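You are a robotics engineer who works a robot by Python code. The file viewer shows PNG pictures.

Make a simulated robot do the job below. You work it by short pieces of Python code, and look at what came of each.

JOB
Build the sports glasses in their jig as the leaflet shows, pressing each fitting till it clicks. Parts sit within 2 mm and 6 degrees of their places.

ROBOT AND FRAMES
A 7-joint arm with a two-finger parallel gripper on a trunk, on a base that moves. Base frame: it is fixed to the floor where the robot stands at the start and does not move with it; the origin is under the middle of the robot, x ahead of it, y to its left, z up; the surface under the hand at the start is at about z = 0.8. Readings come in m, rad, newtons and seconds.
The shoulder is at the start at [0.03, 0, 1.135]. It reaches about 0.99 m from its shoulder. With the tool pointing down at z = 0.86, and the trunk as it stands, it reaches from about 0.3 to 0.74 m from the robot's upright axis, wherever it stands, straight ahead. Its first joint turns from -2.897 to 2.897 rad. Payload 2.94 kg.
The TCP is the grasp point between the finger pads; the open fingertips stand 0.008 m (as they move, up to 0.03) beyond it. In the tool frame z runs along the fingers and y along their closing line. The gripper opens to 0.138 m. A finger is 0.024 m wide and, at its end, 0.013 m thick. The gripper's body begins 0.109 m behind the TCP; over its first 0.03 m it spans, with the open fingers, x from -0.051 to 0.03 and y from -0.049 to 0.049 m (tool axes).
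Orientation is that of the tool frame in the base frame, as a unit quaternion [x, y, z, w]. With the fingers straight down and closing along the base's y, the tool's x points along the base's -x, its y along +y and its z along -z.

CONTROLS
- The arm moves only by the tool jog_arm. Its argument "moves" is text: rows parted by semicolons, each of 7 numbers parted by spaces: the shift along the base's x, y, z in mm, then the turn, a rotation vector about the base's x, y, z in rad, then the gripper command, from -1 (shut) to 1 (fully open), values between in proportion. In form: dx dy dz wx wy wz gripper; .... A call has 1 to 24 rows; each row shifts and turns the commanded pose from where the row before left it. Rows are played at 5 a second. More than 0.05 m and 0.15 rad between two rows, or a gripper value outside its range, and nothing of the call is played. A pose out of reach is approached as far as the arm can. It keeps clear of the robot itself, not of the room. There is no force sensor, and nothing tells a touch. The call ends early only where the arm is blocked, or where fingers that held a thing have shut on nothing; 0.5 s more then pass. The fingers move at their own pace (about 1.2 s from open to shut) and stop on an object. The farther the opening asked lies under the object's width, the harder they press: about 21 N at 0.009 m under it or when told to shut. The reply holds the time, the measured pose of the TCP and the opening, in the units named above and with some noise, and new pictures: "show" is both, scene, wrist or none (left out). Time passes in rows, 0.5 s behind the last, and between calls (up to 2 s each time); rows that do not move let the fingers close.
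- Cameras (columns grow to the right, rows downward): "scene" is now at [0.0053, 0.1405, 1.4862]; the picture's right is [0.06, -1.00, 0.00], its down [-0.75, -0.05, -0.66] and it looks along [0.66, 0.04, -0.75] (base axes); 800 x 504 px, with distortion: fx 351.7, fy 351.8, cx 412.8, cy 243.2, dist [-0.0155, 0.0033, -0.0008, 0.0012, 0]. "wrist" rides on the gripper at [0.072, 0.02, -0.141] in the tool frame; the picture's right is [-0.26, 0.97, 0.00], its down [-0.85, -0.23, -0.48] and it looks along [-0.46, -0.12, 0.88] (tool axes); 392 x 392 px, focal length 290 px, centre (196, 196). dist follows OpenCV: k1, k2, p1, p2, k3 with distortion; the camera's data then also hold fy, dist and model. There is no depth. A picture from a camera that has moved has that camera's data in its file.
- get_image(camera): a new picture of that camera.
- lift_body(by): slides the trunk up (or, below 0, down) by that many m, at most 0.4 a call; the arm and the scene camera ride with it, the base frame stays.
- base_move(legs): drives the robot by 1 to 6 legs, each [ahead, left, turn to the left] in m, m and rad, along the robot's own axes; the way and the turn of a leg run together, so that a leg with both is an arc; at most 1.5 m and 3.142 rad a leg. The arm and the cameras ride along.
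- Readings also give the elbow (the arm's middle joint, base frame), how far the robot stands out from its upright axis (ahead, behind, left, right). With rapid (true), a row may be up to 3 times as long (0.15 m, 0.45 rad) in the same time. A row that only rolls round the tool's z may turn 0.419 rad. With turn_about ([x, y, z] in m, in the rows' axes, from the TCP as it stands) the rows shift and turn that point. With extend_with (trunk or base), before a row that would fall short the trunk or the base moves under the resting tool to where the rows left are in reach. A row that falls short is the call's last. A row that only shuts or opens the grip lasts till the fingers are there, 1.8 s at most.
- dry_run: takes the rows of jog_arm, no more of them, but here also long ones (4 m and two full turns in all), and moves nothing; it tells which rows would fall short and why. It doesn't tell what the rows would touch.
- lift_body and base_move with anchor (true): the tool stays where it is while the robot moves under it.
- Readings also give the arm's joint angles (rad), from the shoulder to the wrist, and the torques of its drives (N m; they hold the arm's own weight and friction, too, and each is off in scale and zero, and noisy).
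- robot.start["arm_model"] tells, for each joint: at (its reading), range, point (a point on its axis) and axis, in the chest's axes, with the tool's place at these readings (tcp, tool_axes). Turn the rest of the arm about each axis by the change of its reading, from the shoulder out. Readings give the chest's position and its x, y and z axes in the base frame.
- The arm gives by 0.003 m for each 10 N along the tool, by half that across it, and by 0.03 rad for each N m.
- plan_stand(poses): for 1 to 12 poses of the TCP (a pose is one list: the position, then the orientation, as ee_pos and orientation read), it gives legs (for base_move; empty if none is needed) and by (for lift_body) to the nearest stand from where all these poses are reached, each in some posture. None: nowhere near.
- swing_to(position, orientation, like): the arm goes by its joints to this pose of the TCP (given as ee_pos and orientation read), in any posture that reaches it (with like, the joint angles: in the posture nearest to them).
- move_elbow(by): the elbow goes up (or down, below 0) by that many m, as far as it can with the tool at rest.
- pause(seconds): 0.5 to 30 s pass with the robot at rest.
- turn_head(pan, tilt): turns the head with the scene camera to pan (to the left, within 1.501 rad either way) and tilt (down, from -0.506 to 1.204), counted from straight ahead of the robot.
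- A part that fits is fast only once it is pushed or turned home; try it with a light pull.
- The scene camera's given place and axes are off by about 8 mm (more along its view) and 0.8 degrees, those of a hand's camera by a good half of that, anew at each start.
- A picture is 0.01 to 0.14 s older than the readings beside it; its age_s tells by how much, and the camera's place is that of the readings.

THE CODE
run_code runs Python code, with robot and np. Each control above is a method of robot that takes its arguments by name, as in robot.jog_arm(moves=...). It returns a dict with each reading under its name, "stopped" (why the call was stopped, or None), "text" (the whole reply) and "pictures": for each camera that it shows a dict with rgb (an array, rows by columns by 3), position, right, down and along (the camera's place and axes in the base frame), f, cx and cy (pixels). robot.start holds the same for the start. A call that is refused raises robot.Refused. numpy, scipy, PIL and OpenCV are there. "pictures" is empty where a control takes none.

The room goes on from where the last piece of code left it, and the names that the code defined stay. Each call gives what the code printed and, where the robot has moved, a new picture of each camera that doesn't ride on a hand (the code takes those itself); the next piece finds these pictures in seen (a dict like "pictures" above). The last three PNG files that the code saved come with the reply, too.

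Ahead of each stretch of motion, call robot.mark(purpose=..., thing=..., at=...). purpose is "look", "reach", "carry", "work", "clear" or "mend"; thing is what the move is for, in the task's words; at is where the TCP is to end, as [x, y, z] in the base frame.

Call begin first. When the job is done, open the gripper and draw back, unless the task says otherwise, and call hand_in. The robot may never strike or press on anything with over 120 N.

Request:
begin()

```text
The code runs in /workdir/runs/start0.
clock: 0.0
ee_pos: [0.4294, -0.0418, 1.1715]
orientation: [0.0, 1.0, 0.0, 0.0]
opening: 0.1381
joint angles: [-0.396, 0.061, -0.525, 1.751, 0.031, 1.337, -0.136]
joint torques: [0.35, -8.49, 0.43, -7.18, 0.08, -0.01, -0.06]
elbow: [0.0815, 0.0031, 1.4913]
trunk travel left (down, up): [-0.355, 0.099]
robot x, y, heading: [0.0004, 0.0017, -0.0]
stands out: [0.481, 0.283, 0.283, 0.283]
chest position: [0.0001, -0.0004, 1.1349]
chest axes: [[1.0, 0.0, 0.0], [0.0, 1.0, 0.0], [0.0, 0.0, 1.0]]
head pan, tilt: [0.065, 0.843]
at 0 s; pictures: scene
```

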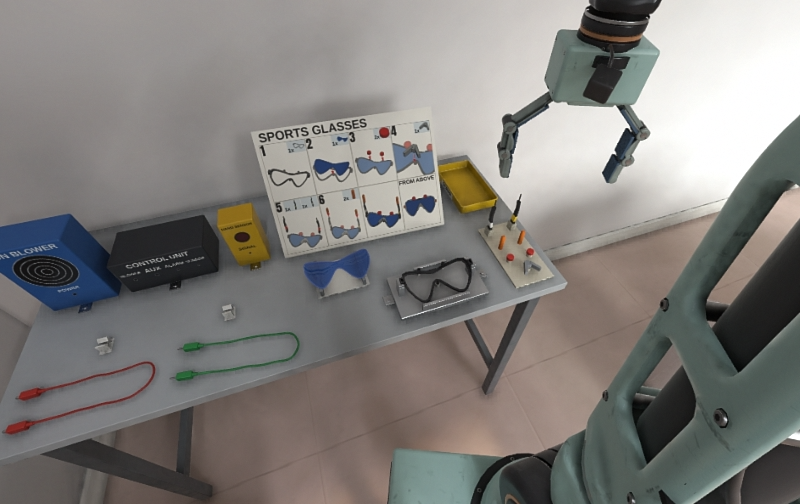

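```python
import cv2, numpy as np
from PIL import Image
print(robot.start.keys())
print(robot.start['arm_model'])
p=robot.get_image(camera='scene')
print(p['text'])
s=p['pictures']['scene']
print({k:v for k,v in s.items() if k!='rgb'})
def crop(rgb,x0,y0,x1,y1,sc,name):
    im=cv2.resize(rgb[y0:y1,x0:x1],None,fx=sc,fy=sc,interpolation=cv2.INTER_CUBIC)
    Image.fromarray(im).save(name)
crop(s['rgb'],240,95,460,265,6,'a.png')
crop(s['rgb'],280,180,570,330,5,'b.png')
w=robot.get_image(camera='wrist')['pictures']['wrist']
print({k:v for k,v in w.items() if k!='rgb'})
crop(w['rgb'],0,0,392,392,2,'c.png')
```

```text
dict_keys(['stopped', 'text', 'clock', 'ee_pos', 'orientation', 'opening', 'joint angles', 'joint torques', 'elbow', 'trunk travel left (down, up)', 'robot x, y, heading', 'stands out', 'chest position', 'chest axes', 'head pan, tilt', 'pictures', 'arm_model'])
{'at': [-0.39584, 0.06161, -0.52552, 1.75109, 0.03176, 1.3371, -0.13614], 'range': [[-2.86234, 2.86234], [-1.46608, 2.05949], [-2.56563, 2.56563], [0.03491, 2.56563], [-2.86234, 2.86234], [-2.00713, 2.00713], [-3.00197, 3.00197]], 'point': [[0.03, 0.0, -0.14], [0.03, 0.0, 0.0], [0.0362, 0.0026, 0.1078], [0.0844, 0.0041, 0.3575], [0.2003, -0.0107, 0.3648], [0.4297, -0.0421, 0.3097], [0.4297, -0.0421, 0.2397]], 'axis': [[0.0, 0.0, -1.0], [-0.3856, 0.9227, 0.0], [0.0569, 0.0238, 0.9981], [0.1284, 0.9912, -0.0309], [0.9639, -0.132, -0.2314], [0.1357, 0.9907, 0.0], [0.0001, -0.0001, -1.0]], 'slides': [False, False, False, False, False, False, False], 'tcp': [0.4297, -0.0421, 0.0377], 'tool_axes': [[-1.0, 0.0, -0.0001], [0.0, 1.0, -0.0001], [0.0001, -0.0001, -1.0]]}
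taken
{'position': array([0.0053, 0.1405, 1.4862]), 'right': array([ 0.0643, -0.9979,  0.    ]), 'down': array([-0.7455, -0.048 , -0.6648]), 'along': array([ 0.6634,  0.0428, -0.747 ]), 'f': 351.7, 'cx': 412.8, 'cy': 243.2, 'fy': 351.8, 'dist': array([-0.0155,  0.0033, -0.0008,  0.0012,  0.    ]), 'model': 'radial', 'age_s': 0.028}
{'position': array([ 0.3574, -0.0218,  1.3131]), 'right': array([2.644e-01, 9.644e-01, 4.000e-04]), 'down': array([ 0.8488, -0.2329,  0.4747]), 'along': array([ 0.4579, -0.1252, -0.8801]), 'f': 290.5, 'cx': 196.0, 'cy': 196.0, 'age_s': 0.034}
at 0 s; pictures: a.png, b.png, c.png
```

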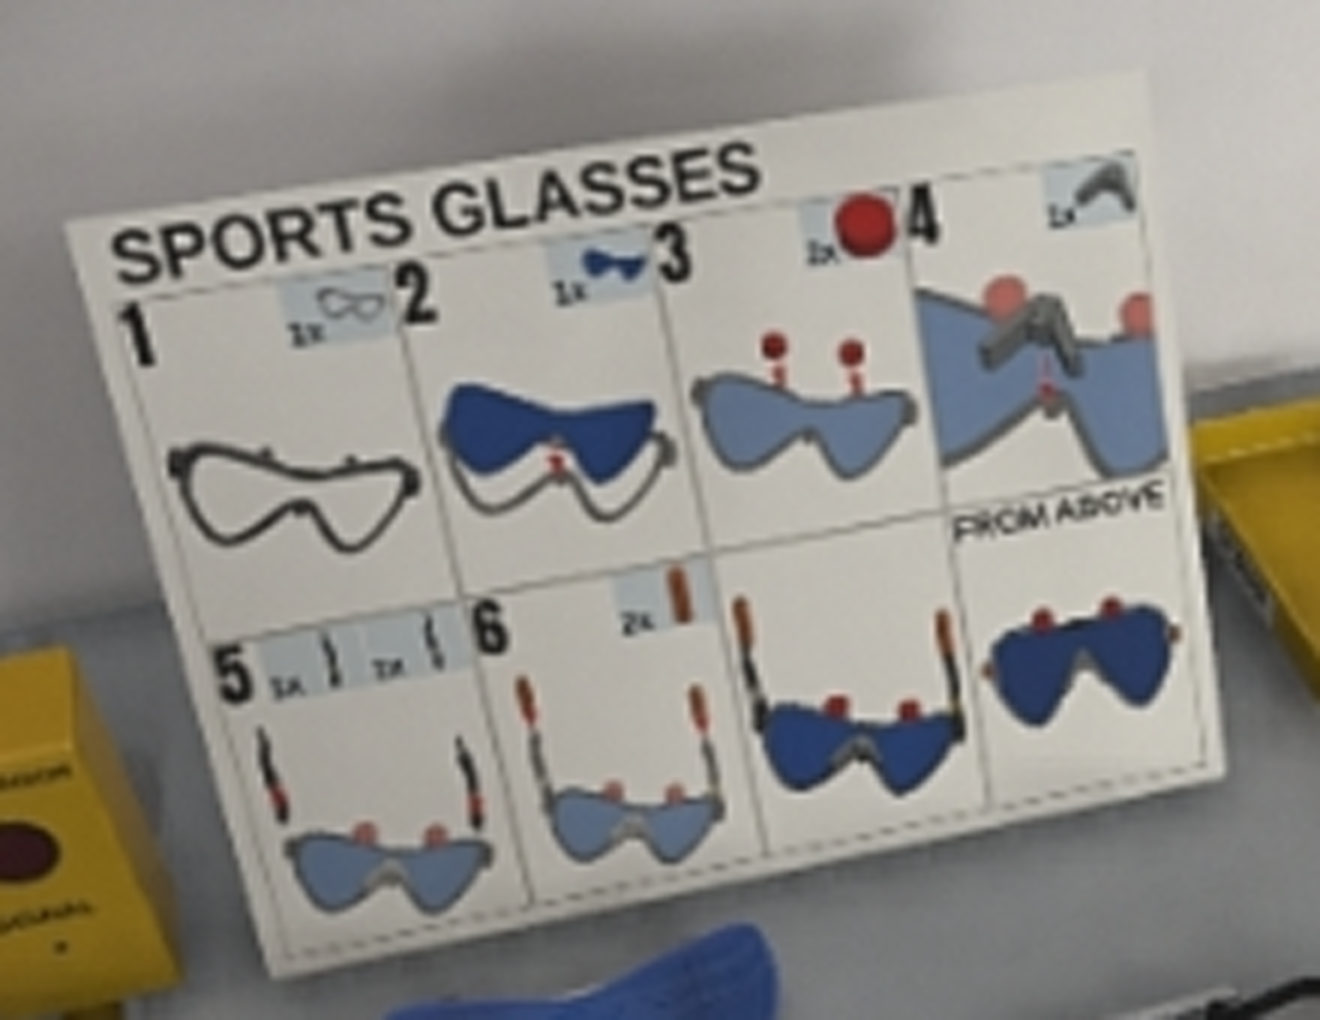

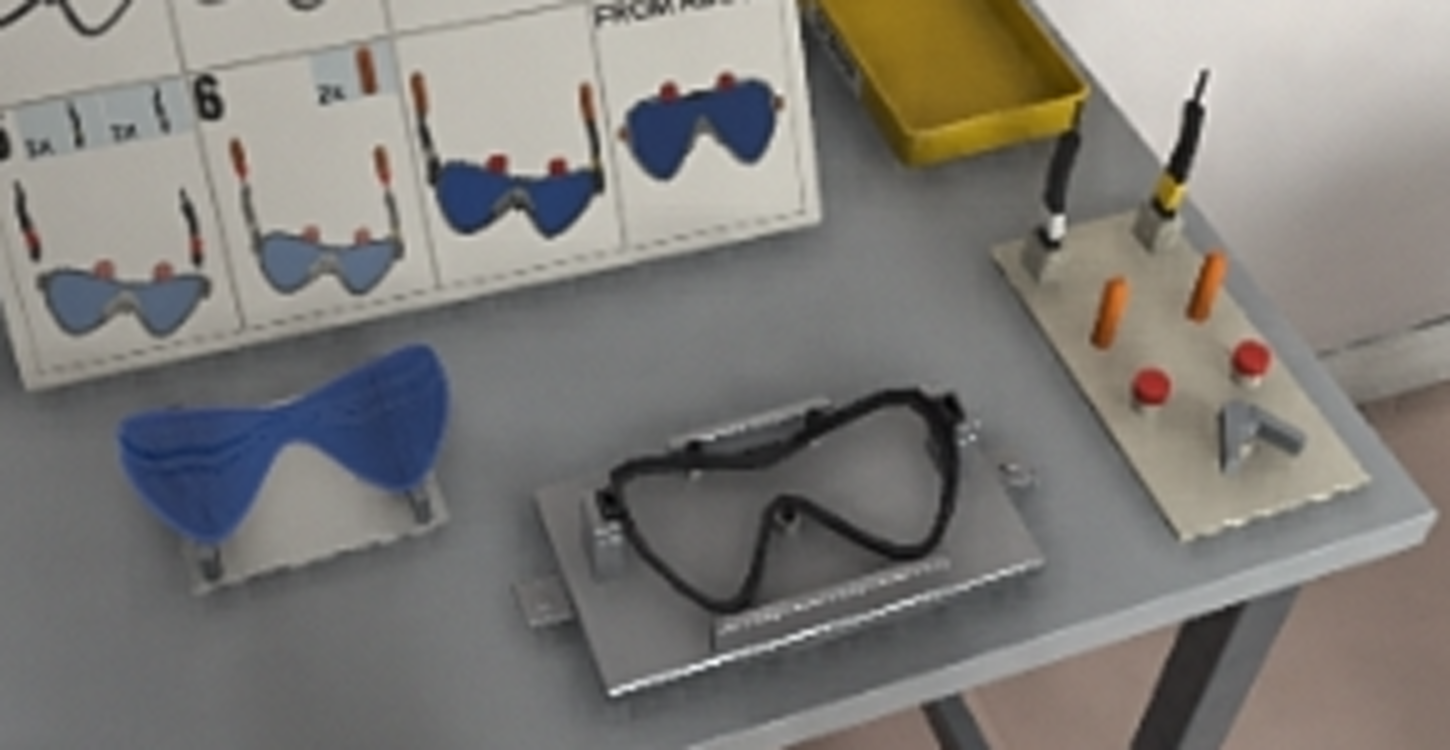

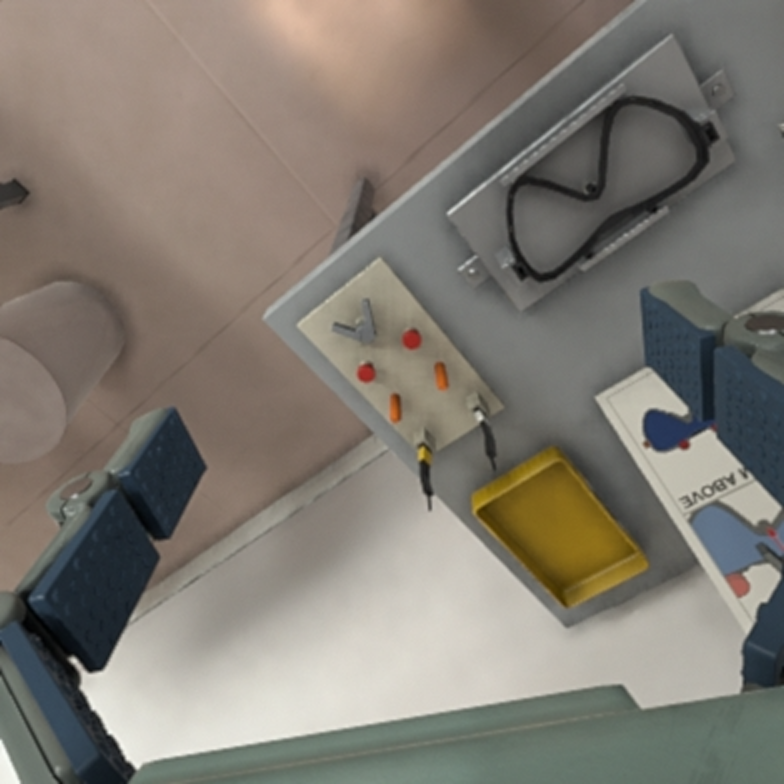

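```python
from scipy.spatial.transform import Rotation as Rot
def avg(cam,n=12):
    ps=[robot.get_image(camera=cam)['pictures'][cam] for _ in range(n)]
    d=dict(ps[-1]); d['rgb']=np.mean([q['rgb'].astype(np.float32) for q in ps],0)
    for k in ('position','right','down','along'): d[k]=np.mean([q[k] for q in ps],0)
    return d
def u8(a): return np.clip(a,0,255).astype(np.uint8)
def crop(rgb,x0,y0,x1,y1,sc,name,gam=1.0,grid=0,sharp=0):
    a=rgb.astype(np.float32)
    if sharp: a=a+sharp*(a-cv2.GaussianBlur(a,(0,0),1.0))
    a=np.clip(a[y0:y1,x0:x1],0,255)
    im=cv2.resize(a,None,fx=sc,fy=sc,interpolation=cv2.INTER_CUBIC)
    im=u8(255*(np.clip(im,0,255)/255)**gam).copy()
    if grid:
        for x in range((x0//grid+1)*grid,x1,grid):
            X=int((x-x0+0.5)*sc); cv2.line(im,(X,0),(X,8),(255,255,0),1); cv2.putText(im,str(x),(X-12,20),0,0.4,(255,255,0),1)
            for y in range((y0//grid+1)*grid,y1,grid):
                Y=int((y-y0+0.5)*sc); cv2.circle(im,(X,Y),1,(0,255,0),-1)
        for y in range((y0//grid+1)*grid,y1,grid):
            Y=int((y-y0+0.5)*sc); cv2.line(im,(0,Y),(8,Y),(255,255,0),1); cv2.putText(im,str(y),(10,Y+4),0,0.4,(255,255,0),1)
    if name: Image.fromarray(im).save(name)
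    return im
def Rc(c): return np.stack([c['right'],c['down'],c['along']],1)
def Kc(c): return np.array([[c['f'],0,c['cx']],[0,c.get('fy',c['f']),c['cy']],[0,0,1.]])
def ray(c,u,v):
    n=cv2.undistortPoints(np.array([[[u,v]]],float),Kc(c),np.array(c.get('dist',np.zeros(5)),float))[0,0]
    d=Rc(c)@np.array([n[0],n[1],1]); return d/np.linalg.norm(d)
def onz(c,u,v,z):
    d=ray(c,u,v); return c['position']+d*(z-c['position'][2])/d[2]
def proj(c,P):
    P=np.atleast_2d(P).astype(float); q=(P-c['position'])@Rc(c)
    uv,_=cv2.projectPoints(q,np.zeros(3),np.zeros(3),Kc(c),np.array(c.get('dist',np.zeros(5)),float)); return uv[:,0]
def tri(*obs):
    A=np.zeros((3,3));b=np.zeros(3)
    for c,u,v in obs:
        d=ray(c,u,v);M=np.eye(3)-np.outer(d,d);A+=M;b+=M@c['position']
    P=np.linalg.solve(A,b)
    return P,[np.round(proj(c,P)[0]-[u,v],1) for c,u,v in obs]
np.set_printoptions(precision=4,suppress=True,linewidth=150)
S0=avg('scene',20); W0=avg('wrist',20)
crop(S0['rgb'],245,100,455,265,7,'a.png',sharp=1.5)
crop(S0['rgb'],370,180,570,330,7,'b.png',grid=10,sharp=1,gam=0.8)
crop(W0['rgb'],120,0,392,270,5,'c.png',grid=10,sharp=1,gam=0.8)
print(tri((S0,567,282),(W0,132,159)))
print(tri((S0,488.5,292),(W0,223.5,106)))
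print(tri((S0,402,318.5),(W0,336,17)))
print(tri((S0,510,257),(W0,206,169)))
print(tri((S0,530,251),(W0,183,186)))
print(tri((S0,520.5,194),(W0,215,255)))
```

```text
(array([ 0.5161, -0.1927,  0.7987]), [array([-1.1, -0.2]), array([-1.4, -0. ])])
(array([ 0.4644, -0.0029,  0.8142]), [array([0.1, 0.1]), array([0.2, 0.1])])
(array([0.3851, 0.1871, 0.8104]), [array([0.6, 0.6]), array([1.2, 0.4])])
(array([ 0.5611, -0.0592,  0.8274]), [array([-0.2, -0.1]), array([-0.3, -0.1])])
(array([ 0.5816, -0.1092,  0.8298]), [array([-0.5, -0.2]), array([-0.6, -0.1])])
(array([ 0.6694, -0.075 ,  0.935 ]), [array([-0.2, -0.2]), array([-0.3, -0.1])])
at 0 s; pictures: a.png, b.png, c.png
```

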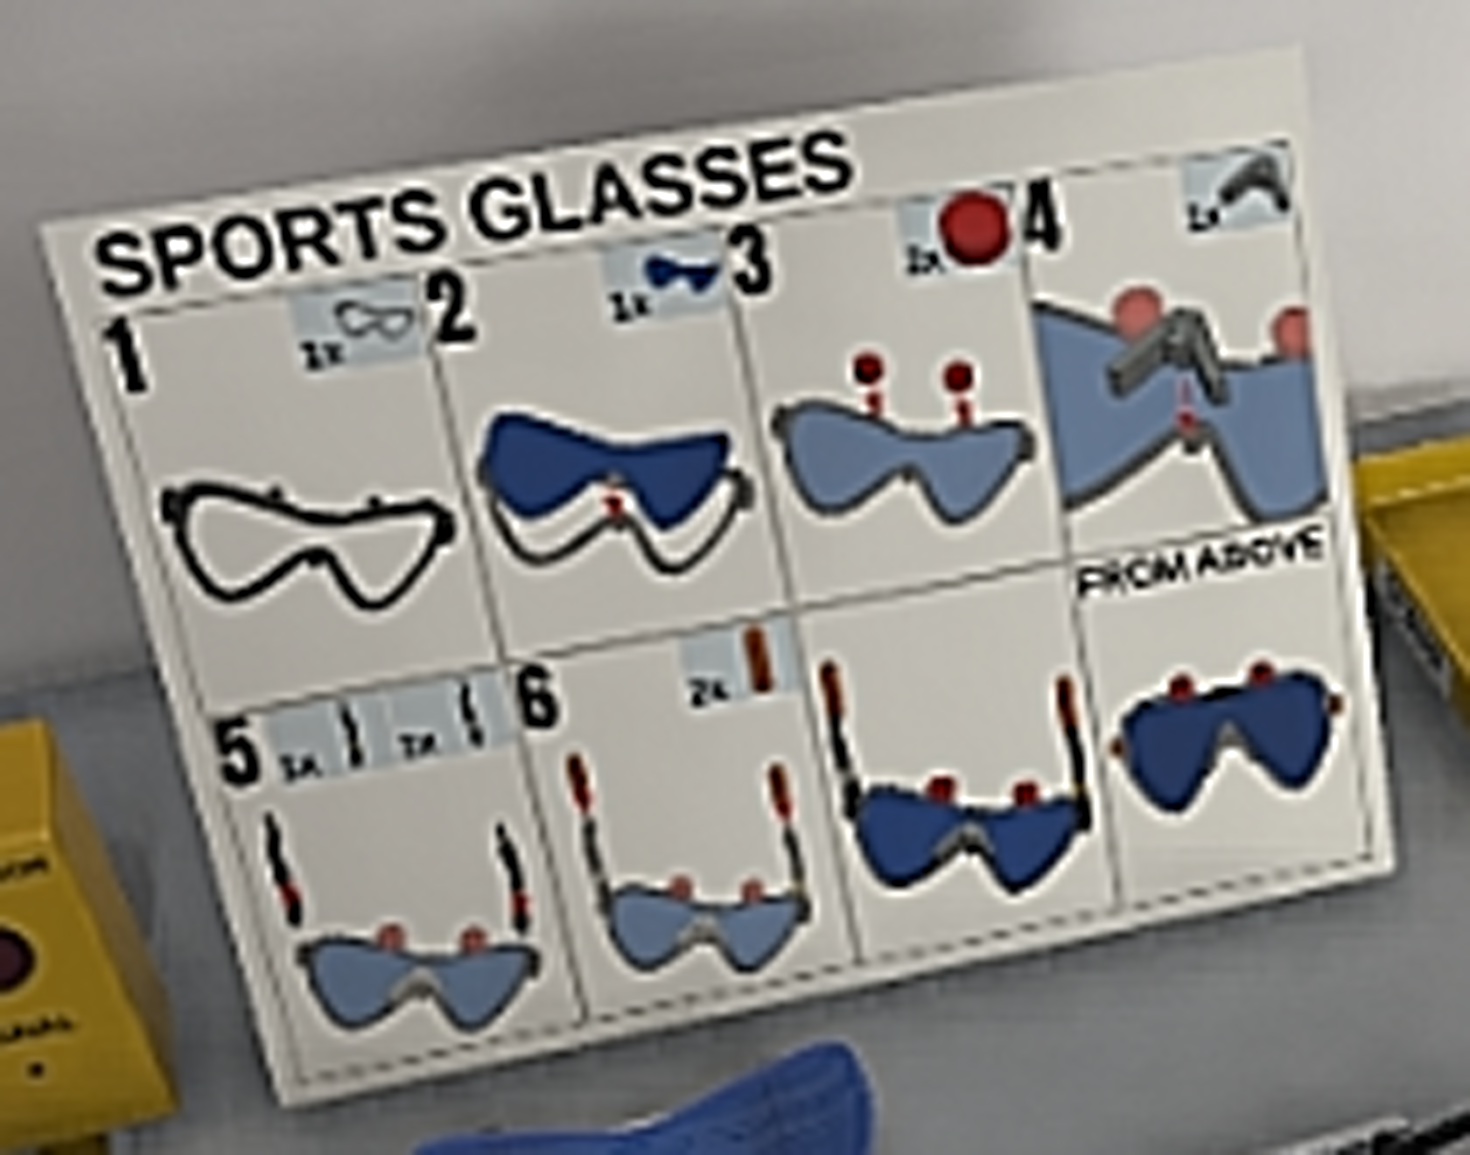

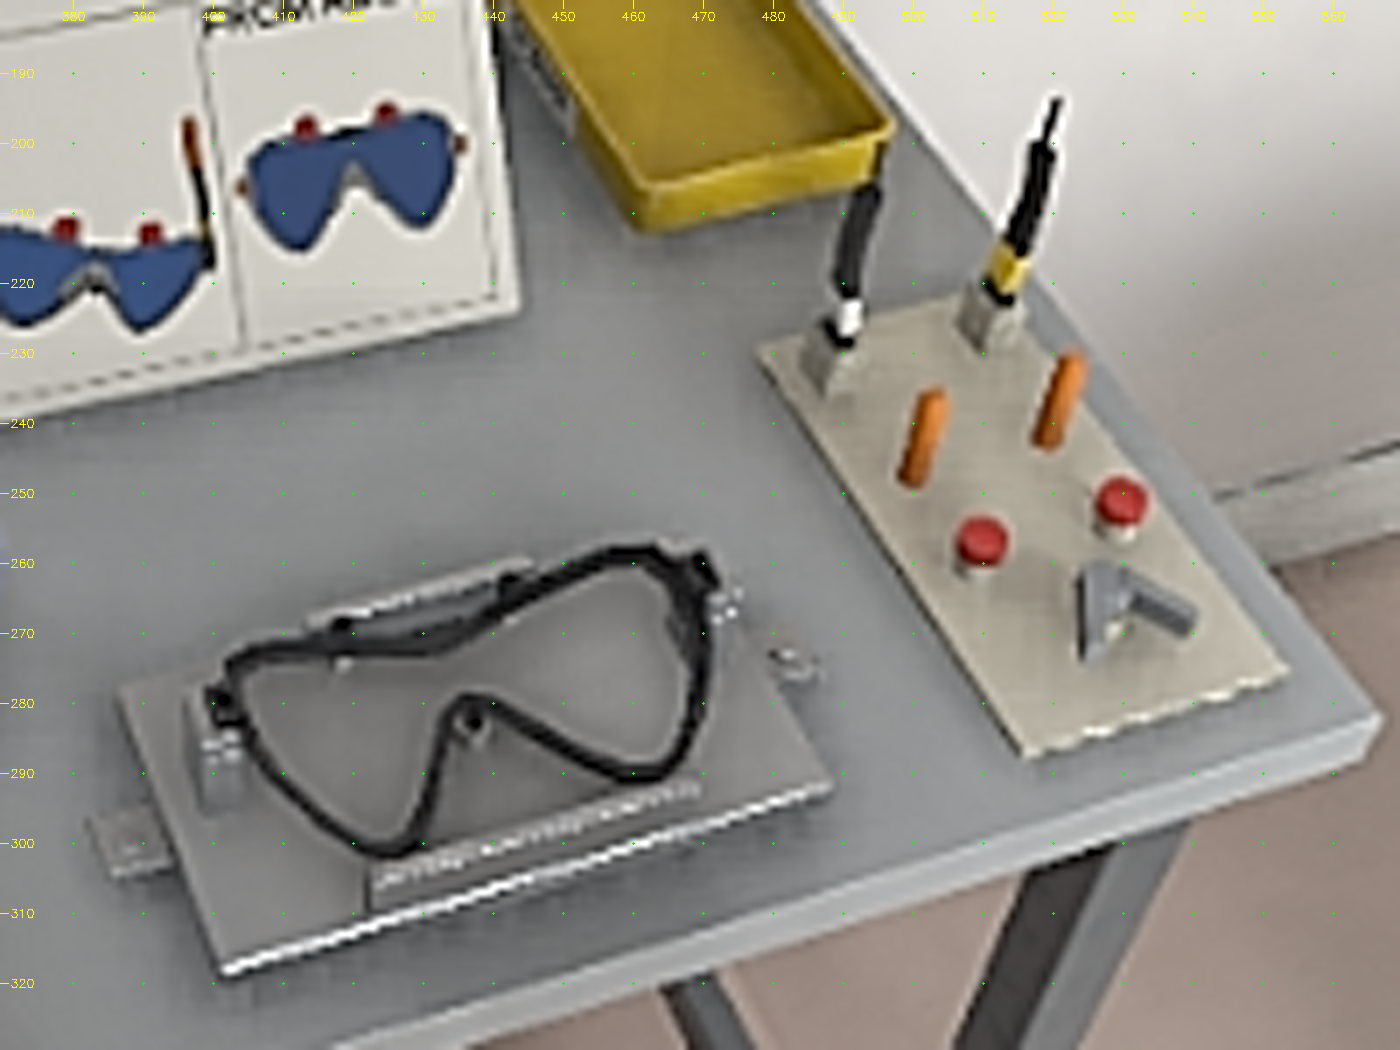

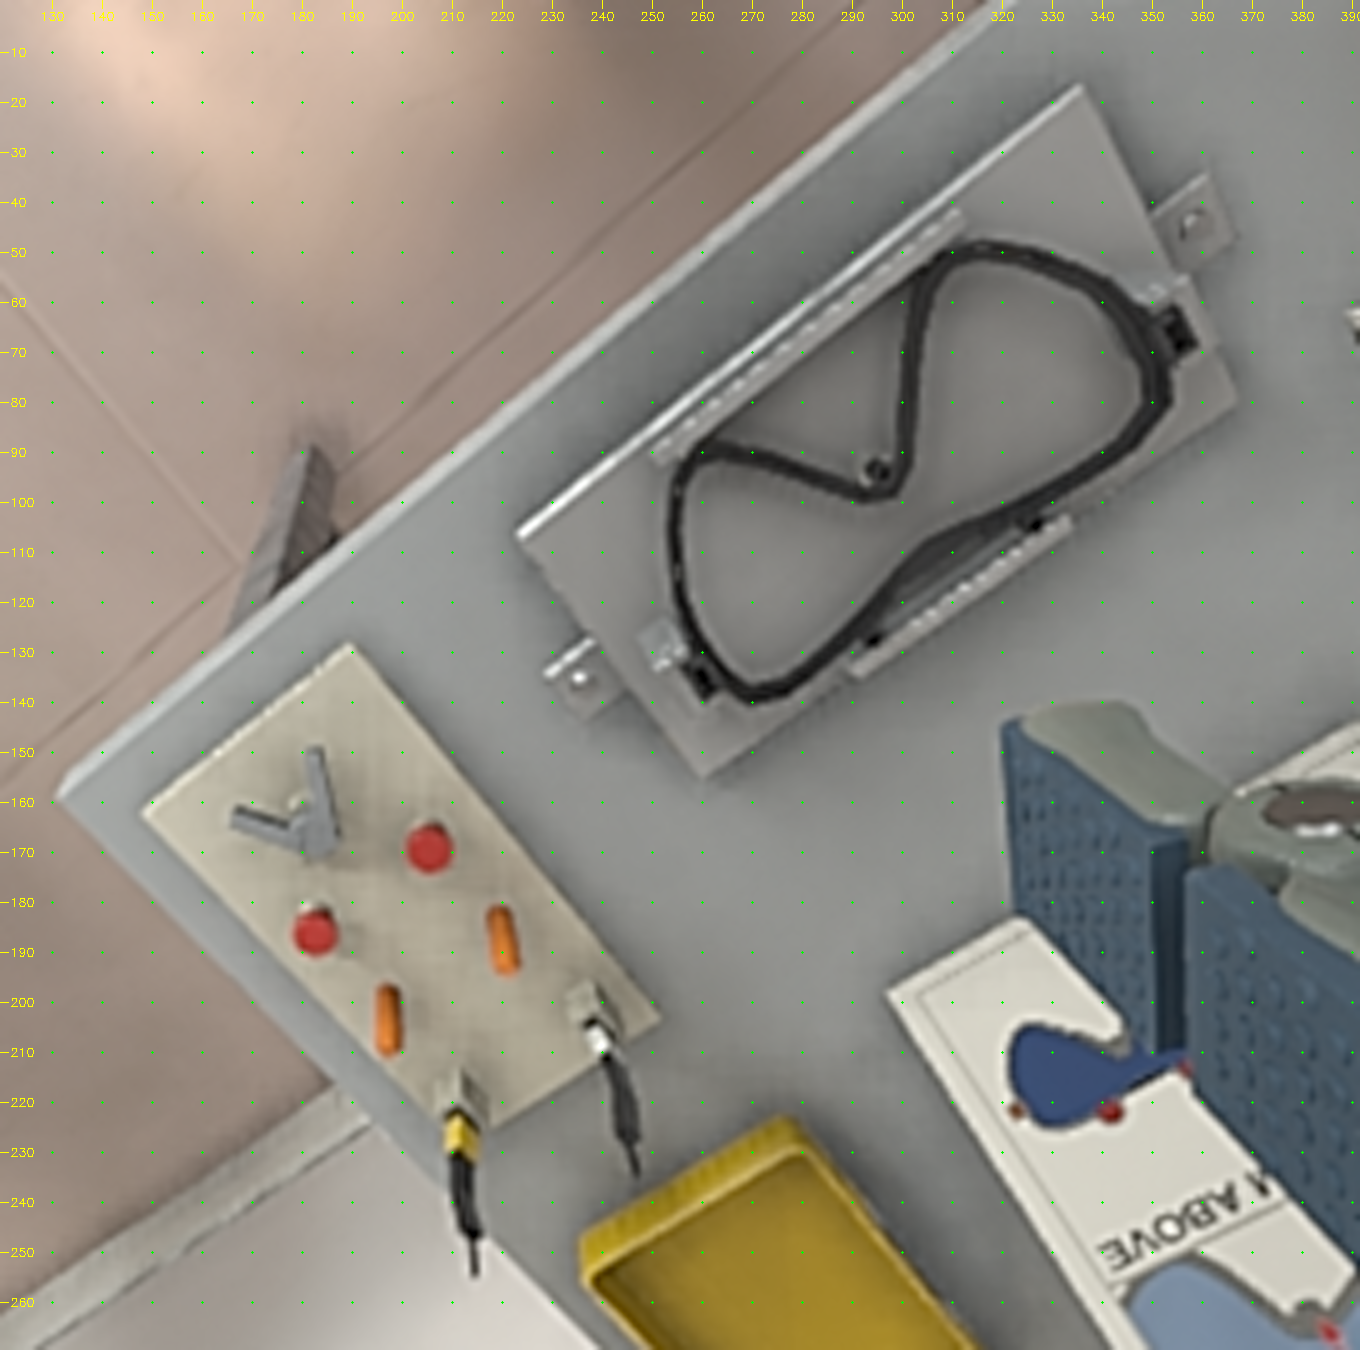

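```python
crop(S0['rgb'],285,235,390,310,12,'a.png',grid=10,sharp=1,gam=0.8)
for n,(u,v,z) in dict(leafL=(284.5,258,0.8),leafR=(443.5,224,0.8),plateNL=(319,298.5,0.803),plateNR=(369.5,284,0.803),notch=(339,268,0.83),top=(336,260.5,0.83),
   trayNL=(515.5,287.5,0.803),trayNR=(553,275,0.803),trayFL=(477.5,229,0.803)).items():
    print(n,onz(S0,u,v,z))
print('hingeL',tri((S0,401,279),(W0,354.5,66)))
print('hingeR',tri((S0,469.5,260),(W0,260,136)))
print('nose',tri((S0,437,282.5),(W0,295,93.5)))
print('pinL',tri((S0,418.3,268.7),(W0,326.5,104.5)))
print('pinR',tri((S0,442.5,262.3),(W0,294.3,127.8)))
ps=[robot.get_image(camera='wrist') for _ in range(8)]
print(ps[0].keys())
for p in ps: print(p['pictures']['wrist']['position'],p['pictures']['wrist']['along'],p.get('ee_pos'))
```

```text
leafL [0.5438 0.5    0.8   ]
leafR [0.6905 0.1003 0.8   ]
plateNL [0.4293 0.3828 0.803 ]
plateNR [0.4769 0.2733 0.803 ]
notch [0.4989 0.3464 0.83  ]
top [0.5208 0.3582 0.83  ]
trayNL [ 0.4889 -0.069   0.803 ]
trayNR [ 0.5312 -0.164   0.803 ]
trayFL [0.6744 0.0088 0.803 ]
hingeL (array([0.4525, 0.1923, 0.8588]), [array([1.3, 1.4]), array([2.9, 1.1])])
hingeR (array([0.5161, 0.0424, 0.8611]), [array([0.7, 0.5]), array([1.1, 0.4])])
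nose (array([0.4748, 0.1136, 0.8241]), [array([0.7, 0.7]), array([1.4, 0.5])])
pinL (array([0.503 , 0.1579, 0.8347]), [array([0.8, 0.9]), array([1.6, 0.7])])
pinR (array([0.5261, 0.1027, 0.8355]), [array([0.5, 0.4]), array([0.9, 0.4])])
dict_keys(['stopped', 'text', 'taken', 'pictures'])
[ 0.3574 -0.0218  1.3131] [ 0.4579 -0.1252 -0.8801] None
[ 0.3574 -0.0218  1.3131] [ 0.4579 -0.1252 -0.8801] None
[ 0.3574 -0.0218  1.3131] [ 0.4579 -0.1252 -0.8801] None
[ 0.3574 -0.0218  1.3131] [ 0.4579 -0.1252 -0.8801] None
[ 0.3574 -0.0218  1.3131] [ 0.4579 -0.1252 -0.8801] None
[ 0.3574 -0.0218  1.3131] [ 0.4579 -0.1252 -0.8801] None
[ 0.3574 -0.0218  1.3131] [ 0.4579 -0.1252 -0.8801] None
[ 0.3574 -0.0218  1.3131] [ 0.4579 -0.1252 -0.8801] None
at 0 s; pictures: a.png
```

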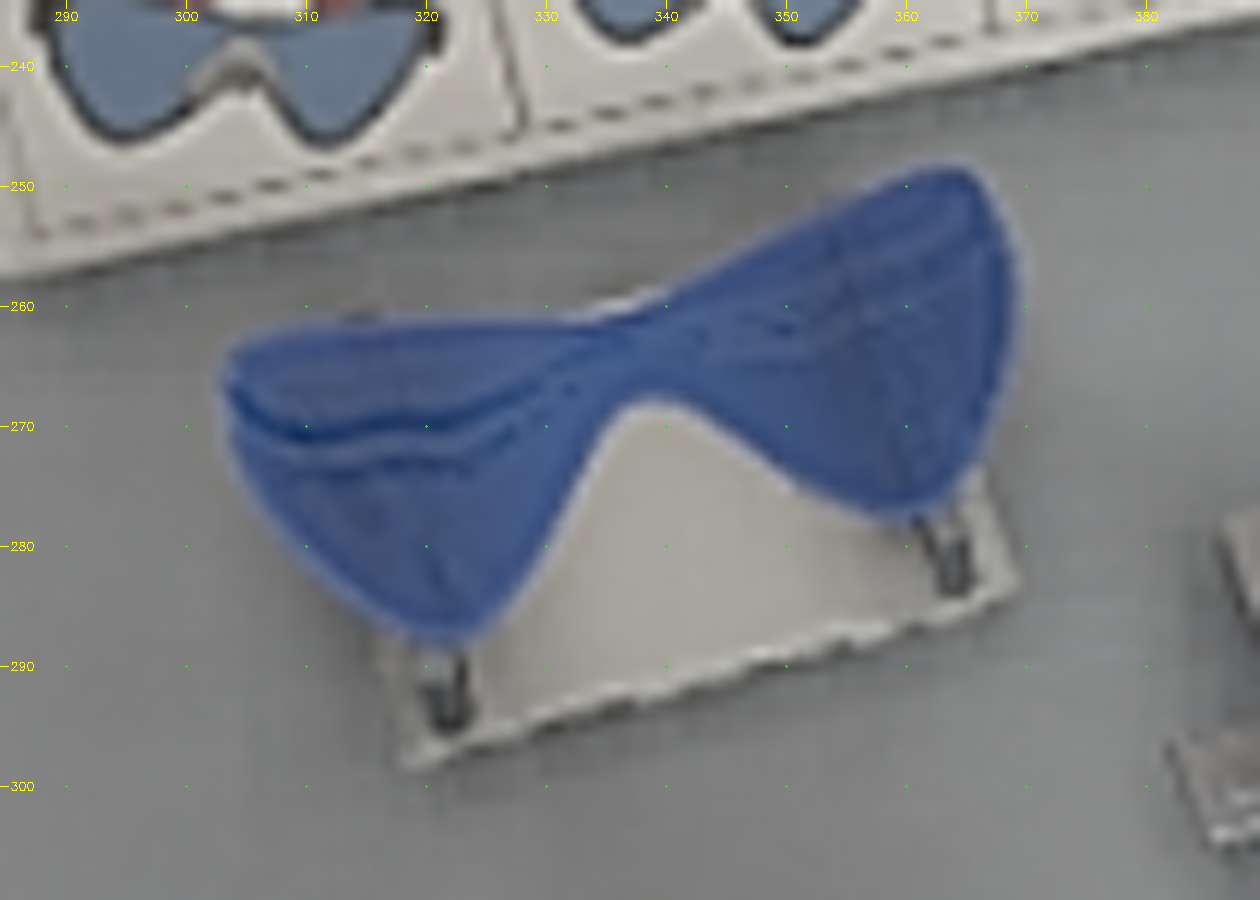

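```python
import pickle
R0=Rot.from_quat([0,1,0,0])
def Ryaw(deg): return Rot.from_euler('z',deg,degrees=True)*R0
cmd=dict(p=np.array([0.4297,-0.0421,1.1727]),R=R0,g=1.0)
def gof(op): return float(np.clip(op/0.069-1,-1,1))
log=[]; V={}
def play(poses,show=None):
    # poses: list of (p,R,g) absolute commanded
    out=None
    for i in range(0,len(poses),24):
        rows=[]
        p0,Rp=cmd['p'].copy(),cmd['R']
        for p,R,g in poses[i:i+24]:
            d=np.round((np.array(p)-p0)*1000,3); w=np.round((R*Rp.inv()).as_rotvec(),5)
            rows.append(' '.join('%.3f'%x for x in d)+' '+' '.join('%.5f'%x for x in w)+' %.4f'%g)
            p0=p0+d/1000; Rp=Rot.from_rotvec(w)*Rp
        out=robot.jog_arm(moves='; '.join(rows))
        cmd.update(p=p0,R=Rp,g=g); log.append((dict(cmd),out))
        if out['stopped']: print('STOPPED',out['stopped'],out['text']); break
    rep(out); return out
def rep(o):
    e=np.array(o['ee_pos']); dR=(Rot.from_quat(o['orientation'])*cmd['R'].inv()).as_rotvec()
    print('t %.1f ee'%o['clock'],e,'err mm',np.round((e-cmd['p'])*1000,1),'dR mrad',np.round(dR*1000,1),'op %.4f'%o['opening'],'tq',o['joint torques'])
def seg(a,b,step=0.04,astep=0.13,n=None,ease=True):
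    (p0,R0_,g0),(p1,R1,g1)=a,b
    p0=np.array(p0,float);p1=np.array(p1,float)
    w=(R1*R0_.inv()).as_rotvec()
    if n is None: n=int(max(1,np.ceil(np.linalg.norm(p1-p0)/step-1e-6),np.ceil(np.linalg.norm(w)/astep-1e-6)))
    return [(p0+(p1-p0)*t,Rot.from_rotvec(w*t)*R0_,g0+(g1-g0)*t) for t in np.arange(1,n+1)/n]
def cur(): return (cmd['p'].copy(),cmd['R'],cmd['g'])
def go(p=None,yaw=None,op=None,R=None,g=None,**k):
    a=cur()
    b=(a[0] if p is None else p, R if R is not None else (a[1] if yaw is None else Ryaw(yaw)), g if g is not None else (a[2] if op is None else gof(op)))
    return play(seg(a,b,**k))
def snap(name,n=10,scene=False):
    w=avg('wrist',n); o=log[-1][1] if log else robot.start
    w['ee']=np.array(o['ee_pos']); w['q']=np.array(o['orientation']); w['op']=o['opening']; w['cmd']=dict(cmd)
    V[name]=w
    if scene: w['scene']=avg('scene',n)
    return w
W0['ee']=np.array(robot.start['ee_pos']);W0['q']=np.array(robot.start['orientation']);W0['op']=0.1381;W0['cmd']=dict(cmd);V['v0']=W0
robot.mark(purpose='reach',thing='lens',at=[0.51,0.35,0.86])
go([0.462,0.05,1.02],yaw=-20)
w=snap('v1'); crop(w['rgb'],0,0,392,392,3,'a.png',grid=20,sharp=0.7,gam=0.8)
go([0.482,0.135,0.935],yaw=-45,step=0.035)
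w=snap('v2'); crop(w['rgb'],0,0,392,392,3,'b.png',grid=20,sharp=0.7,gam=0.8)
for k,w in V.items():
    R=Rot.from_quat(w['q']).as_matrix(); print(k,R.T@(w['position']-w['ee']),(R.T@Rc(w)).T.ravel())
```

```text
t 1.5 ee [0.4615 0.0486 1.0197] err mm [-0.5 -1.4 -0.3] dR mrad [ 0.3  2.  -2.6] op 0.1381 tq [0.46, -11.66, -0.76, -6.02, 0.2, -0.11, -0.06]
t 2.9 ee [0.4804 0.1362 0.9347] err mm [-1.6  1.2 -0.3] dR mrad [-2.6 -1.1 -3.1] op 0.1381 tq [0.54, -14.36, -1.89, -5.33, 0.07, 0.1, -0.11]
v0 [ 0.072   0.02   -0.1416] [-0.2644  0.9644 -0.0004 -0.8488 -0.2329 -0.4747 -0.4579 -0.1252  0.8801]
v1 [ 0.0732  0.0198 -0.1431] [-0.2612  0.9652 -0.0041 -0.8487 -0.2317 -0.4755 -0.4599 -0.1208  0.8797]
v2 [ 0.0721  0.0183 -0.1417] [-0.2602  0.9656  0.0003 -0.8482 -0.2283 -0.4779 -0.4614 -0.1248  0.8783]
at 3 s; pictures: scene, a.png, b.png
```

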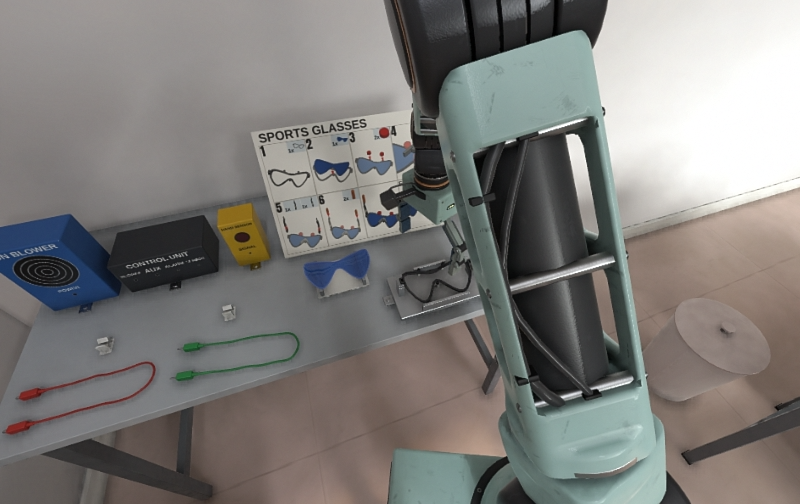

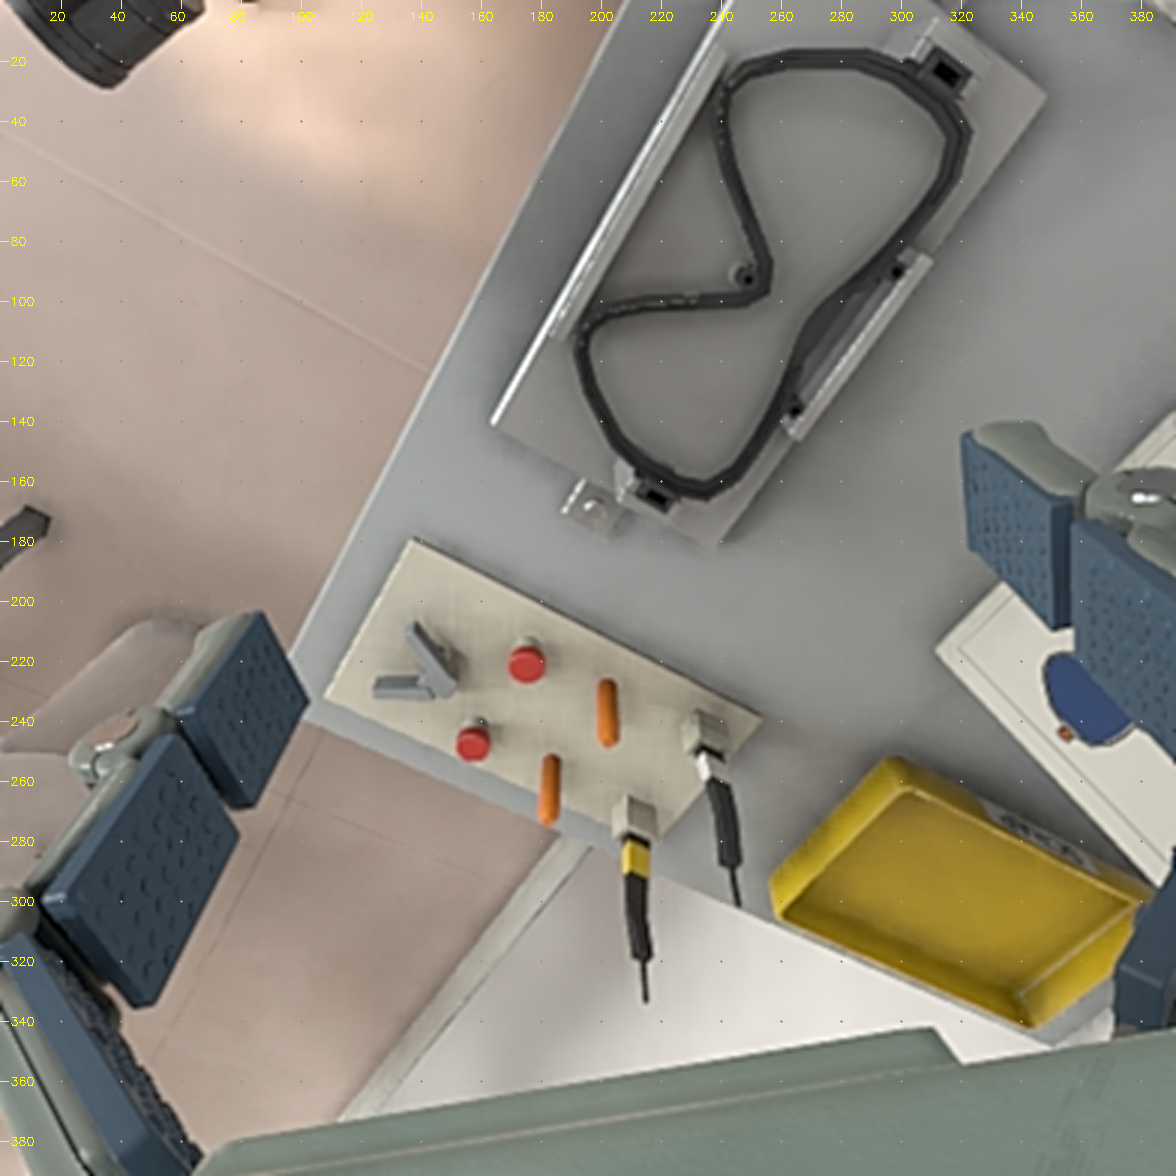

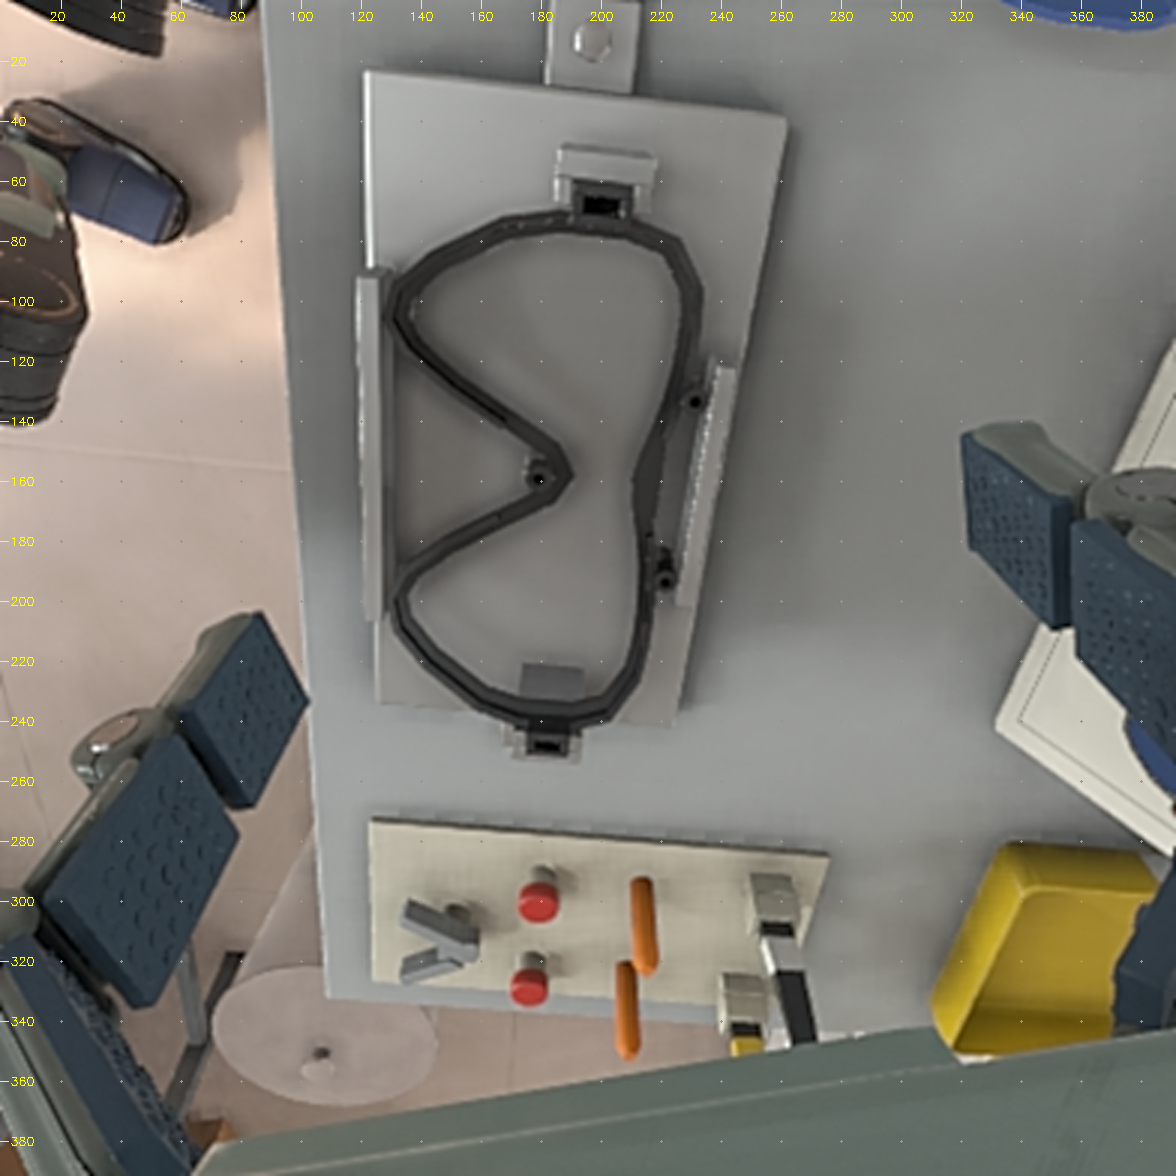

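```python
import time
for k,w in V.items():
    R=w['cmd']['R'].as_matrix(); print(k,R.T@(w['position']-w['cmd']['p']),(R.T@Rc(w)).T.ravel())
for i in range(6):
    p=robot.get_image(camera='wrist'); c=p['pictures']['wrist']; print(c['position'],c['along'],c['right'],c['age_s'],p['taken']); time.sleep(0.2)
print(V['v2']['position'],V['v2']['along'])
print(log[-1][1]['text'])
w=snap('v2b',20)
crop(w['rgb'],110,40,260,170,8,'a.png',grid=10,sharp=1,gam=0.55)
crop(w['rgb'],110,140,260,270,8,'b.png',grid=10,sharp=1,gam=0.55)
```

```text
v0 [ 0.0723  0.0203 -0.1404] [-0.2644  0.9644 -0.0004 -0.8488 -0.2329 -0.4747 -0.4579 -0.1252  0.8801]
v1 [ 0.0728  0.0185 -0.1429] [-0.2637  0.9646 -0.0032 -0.849  -0.2337 -0.4739 -0.4578 -0.1223  0.8806]
v2 [ 0.0744  0.0184 -0.1412] [-0.2632  0.9648  0.0007 -0.8462 -0.2304 -0.4804 -0.4633 -0.1271  0.877 ]
[0.4424 0.2006 1.0762] [ 0.2377 -0.4175 -0.877 ] [ 0.8683  0.4961 -0.0007] 0.048 
[0.4424 0.2006 1.0762] [ 0.2377 -0.4175 -0.877 ] [ 0.8683  0.4961 -0.0007] 0.048 
[0.4424 0.2006 1.0762] [ 0.2377 -0.4175 -0.877 ] [ 0.8683  0.4961 -0.0007] 0.048 
[0.4424 0.2006 1.0762] [ 0.2377 -0.4175 -0.877 ] [ 0.8683  0.4961 -0.0007] 0.048 
[0.4424 0.2006 1.0762] [ 0.2377 -0.4175 -0.877 ] [ 0.8683  0.4961 -0.0007] 0.048 
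[0.4424 0.2006 1.0762] [ 0.2377 -0.4175 -0.877 ] [ 0.8683  0.4961 -0.0007] 0.048 
[0.4424 0.2006 1.0762] [ 0.2377 -0.4175 -0.877 ]
clock: 2.9
ee_pos: [0.4804, 0.1362, 0.9347]
orientation: [0.384, 0.923, -0.001, 0.001]
opening: 0.1381
joint angles: [-0.66, 0.545, -0.459, 1.873, 0.319, 0.798, 0.819]
joint torques: [0.54, -14.36, -1.89, -5.33, 0.07, 0.1, -0.11]
elbow: [0.207, 0.1173, 1.4252]
joints allow a turn about the tool's z of: [2.793, -4.887]
trunk travel left (down, up): [-0.355, 0.099]
robot x, y, heading: [0.0004, 0.0017, -0.0]
stands out: [0.551, 0.283, 0.283, 0.283]
chest position: [0.0, -0.0006, 1.1353]
chest axes: [[1.0, 0.0, 0.0001], [0.0, 1.0, 0.0002], [-0.0001, -0.0002, 1.0]]
head pan, tilt: [0.065, 0.843]
at 3 s; pictures: a.png, b.png
```

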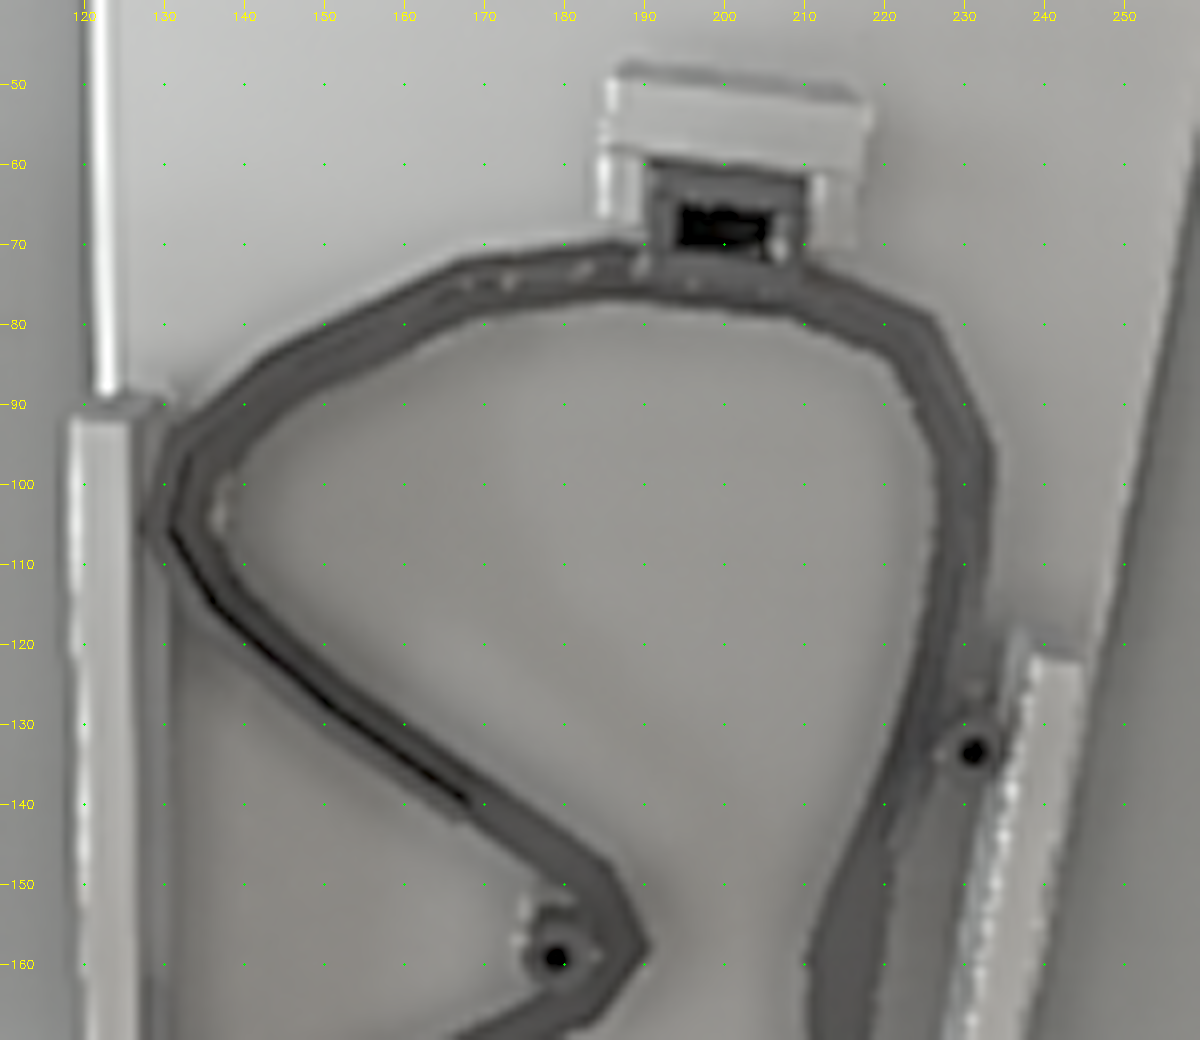

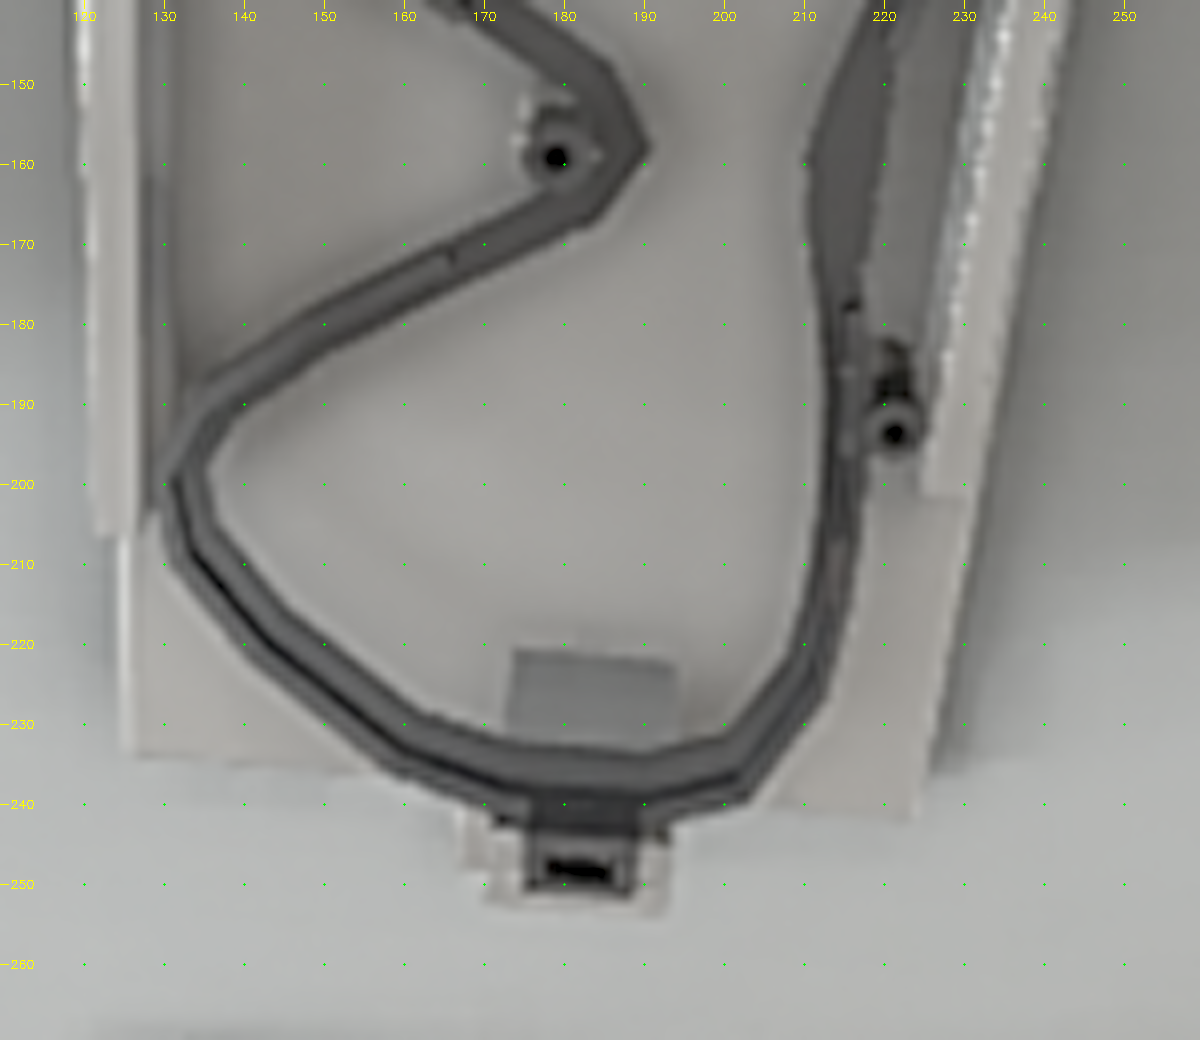

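```python
A=onz(S0,284.5,258,0.8);B=onz(S0,443.5,224,0.8);e=(A-B)/np.linalg.norm(A-B)
for P,(u,v) in ((A,(250.5,131)),(B,(430.5,106))):
    d=ray(S0,u,v); print(S0['position']+d*((P-S0['position'])@e)/(d@e))
go([0.495,0.225,0.925],yaw=-62,op=0.10,step=0.035)
w=snap('v3',16); crop(w['rgb'],0,0,392,392,3,'a.png',grid=20,sharp=0.7,gam=0.7)
go([0.505,0.33,0.925],yaw=-67,op=0.065,step=0.035)
w=snap('v4',16); crop(w['rgb'],0,0,392,392,3,'b.png',grid=20,sharp=0.7,gam=0.7)
```

```text
[0.7065 0.5597 1.0569]
[0.8268 0.1503 1.0681]
t 4.1 ee [0.4971 0.2244 0.9229] err mm [ 2.1 -0.6 -2.1] dR mrad [ 0.   0.  -0.1] op 0.1005 tq [-0.06, -16.54, -2.38, -5.54, 0.15, 0.01, -0.06]
t 5.3 ee [0.5034 0.3285 0.9246] err mm [-1.6 -1.5 -0.4] dR mrad [2.2 3.3 4.5] op 0.0646 tq [-0.16, -18.46, -2.77, -5.39, 0.17, -0.11, -0.08]
at 5 s; pictures: scene, a.png, b.png
```

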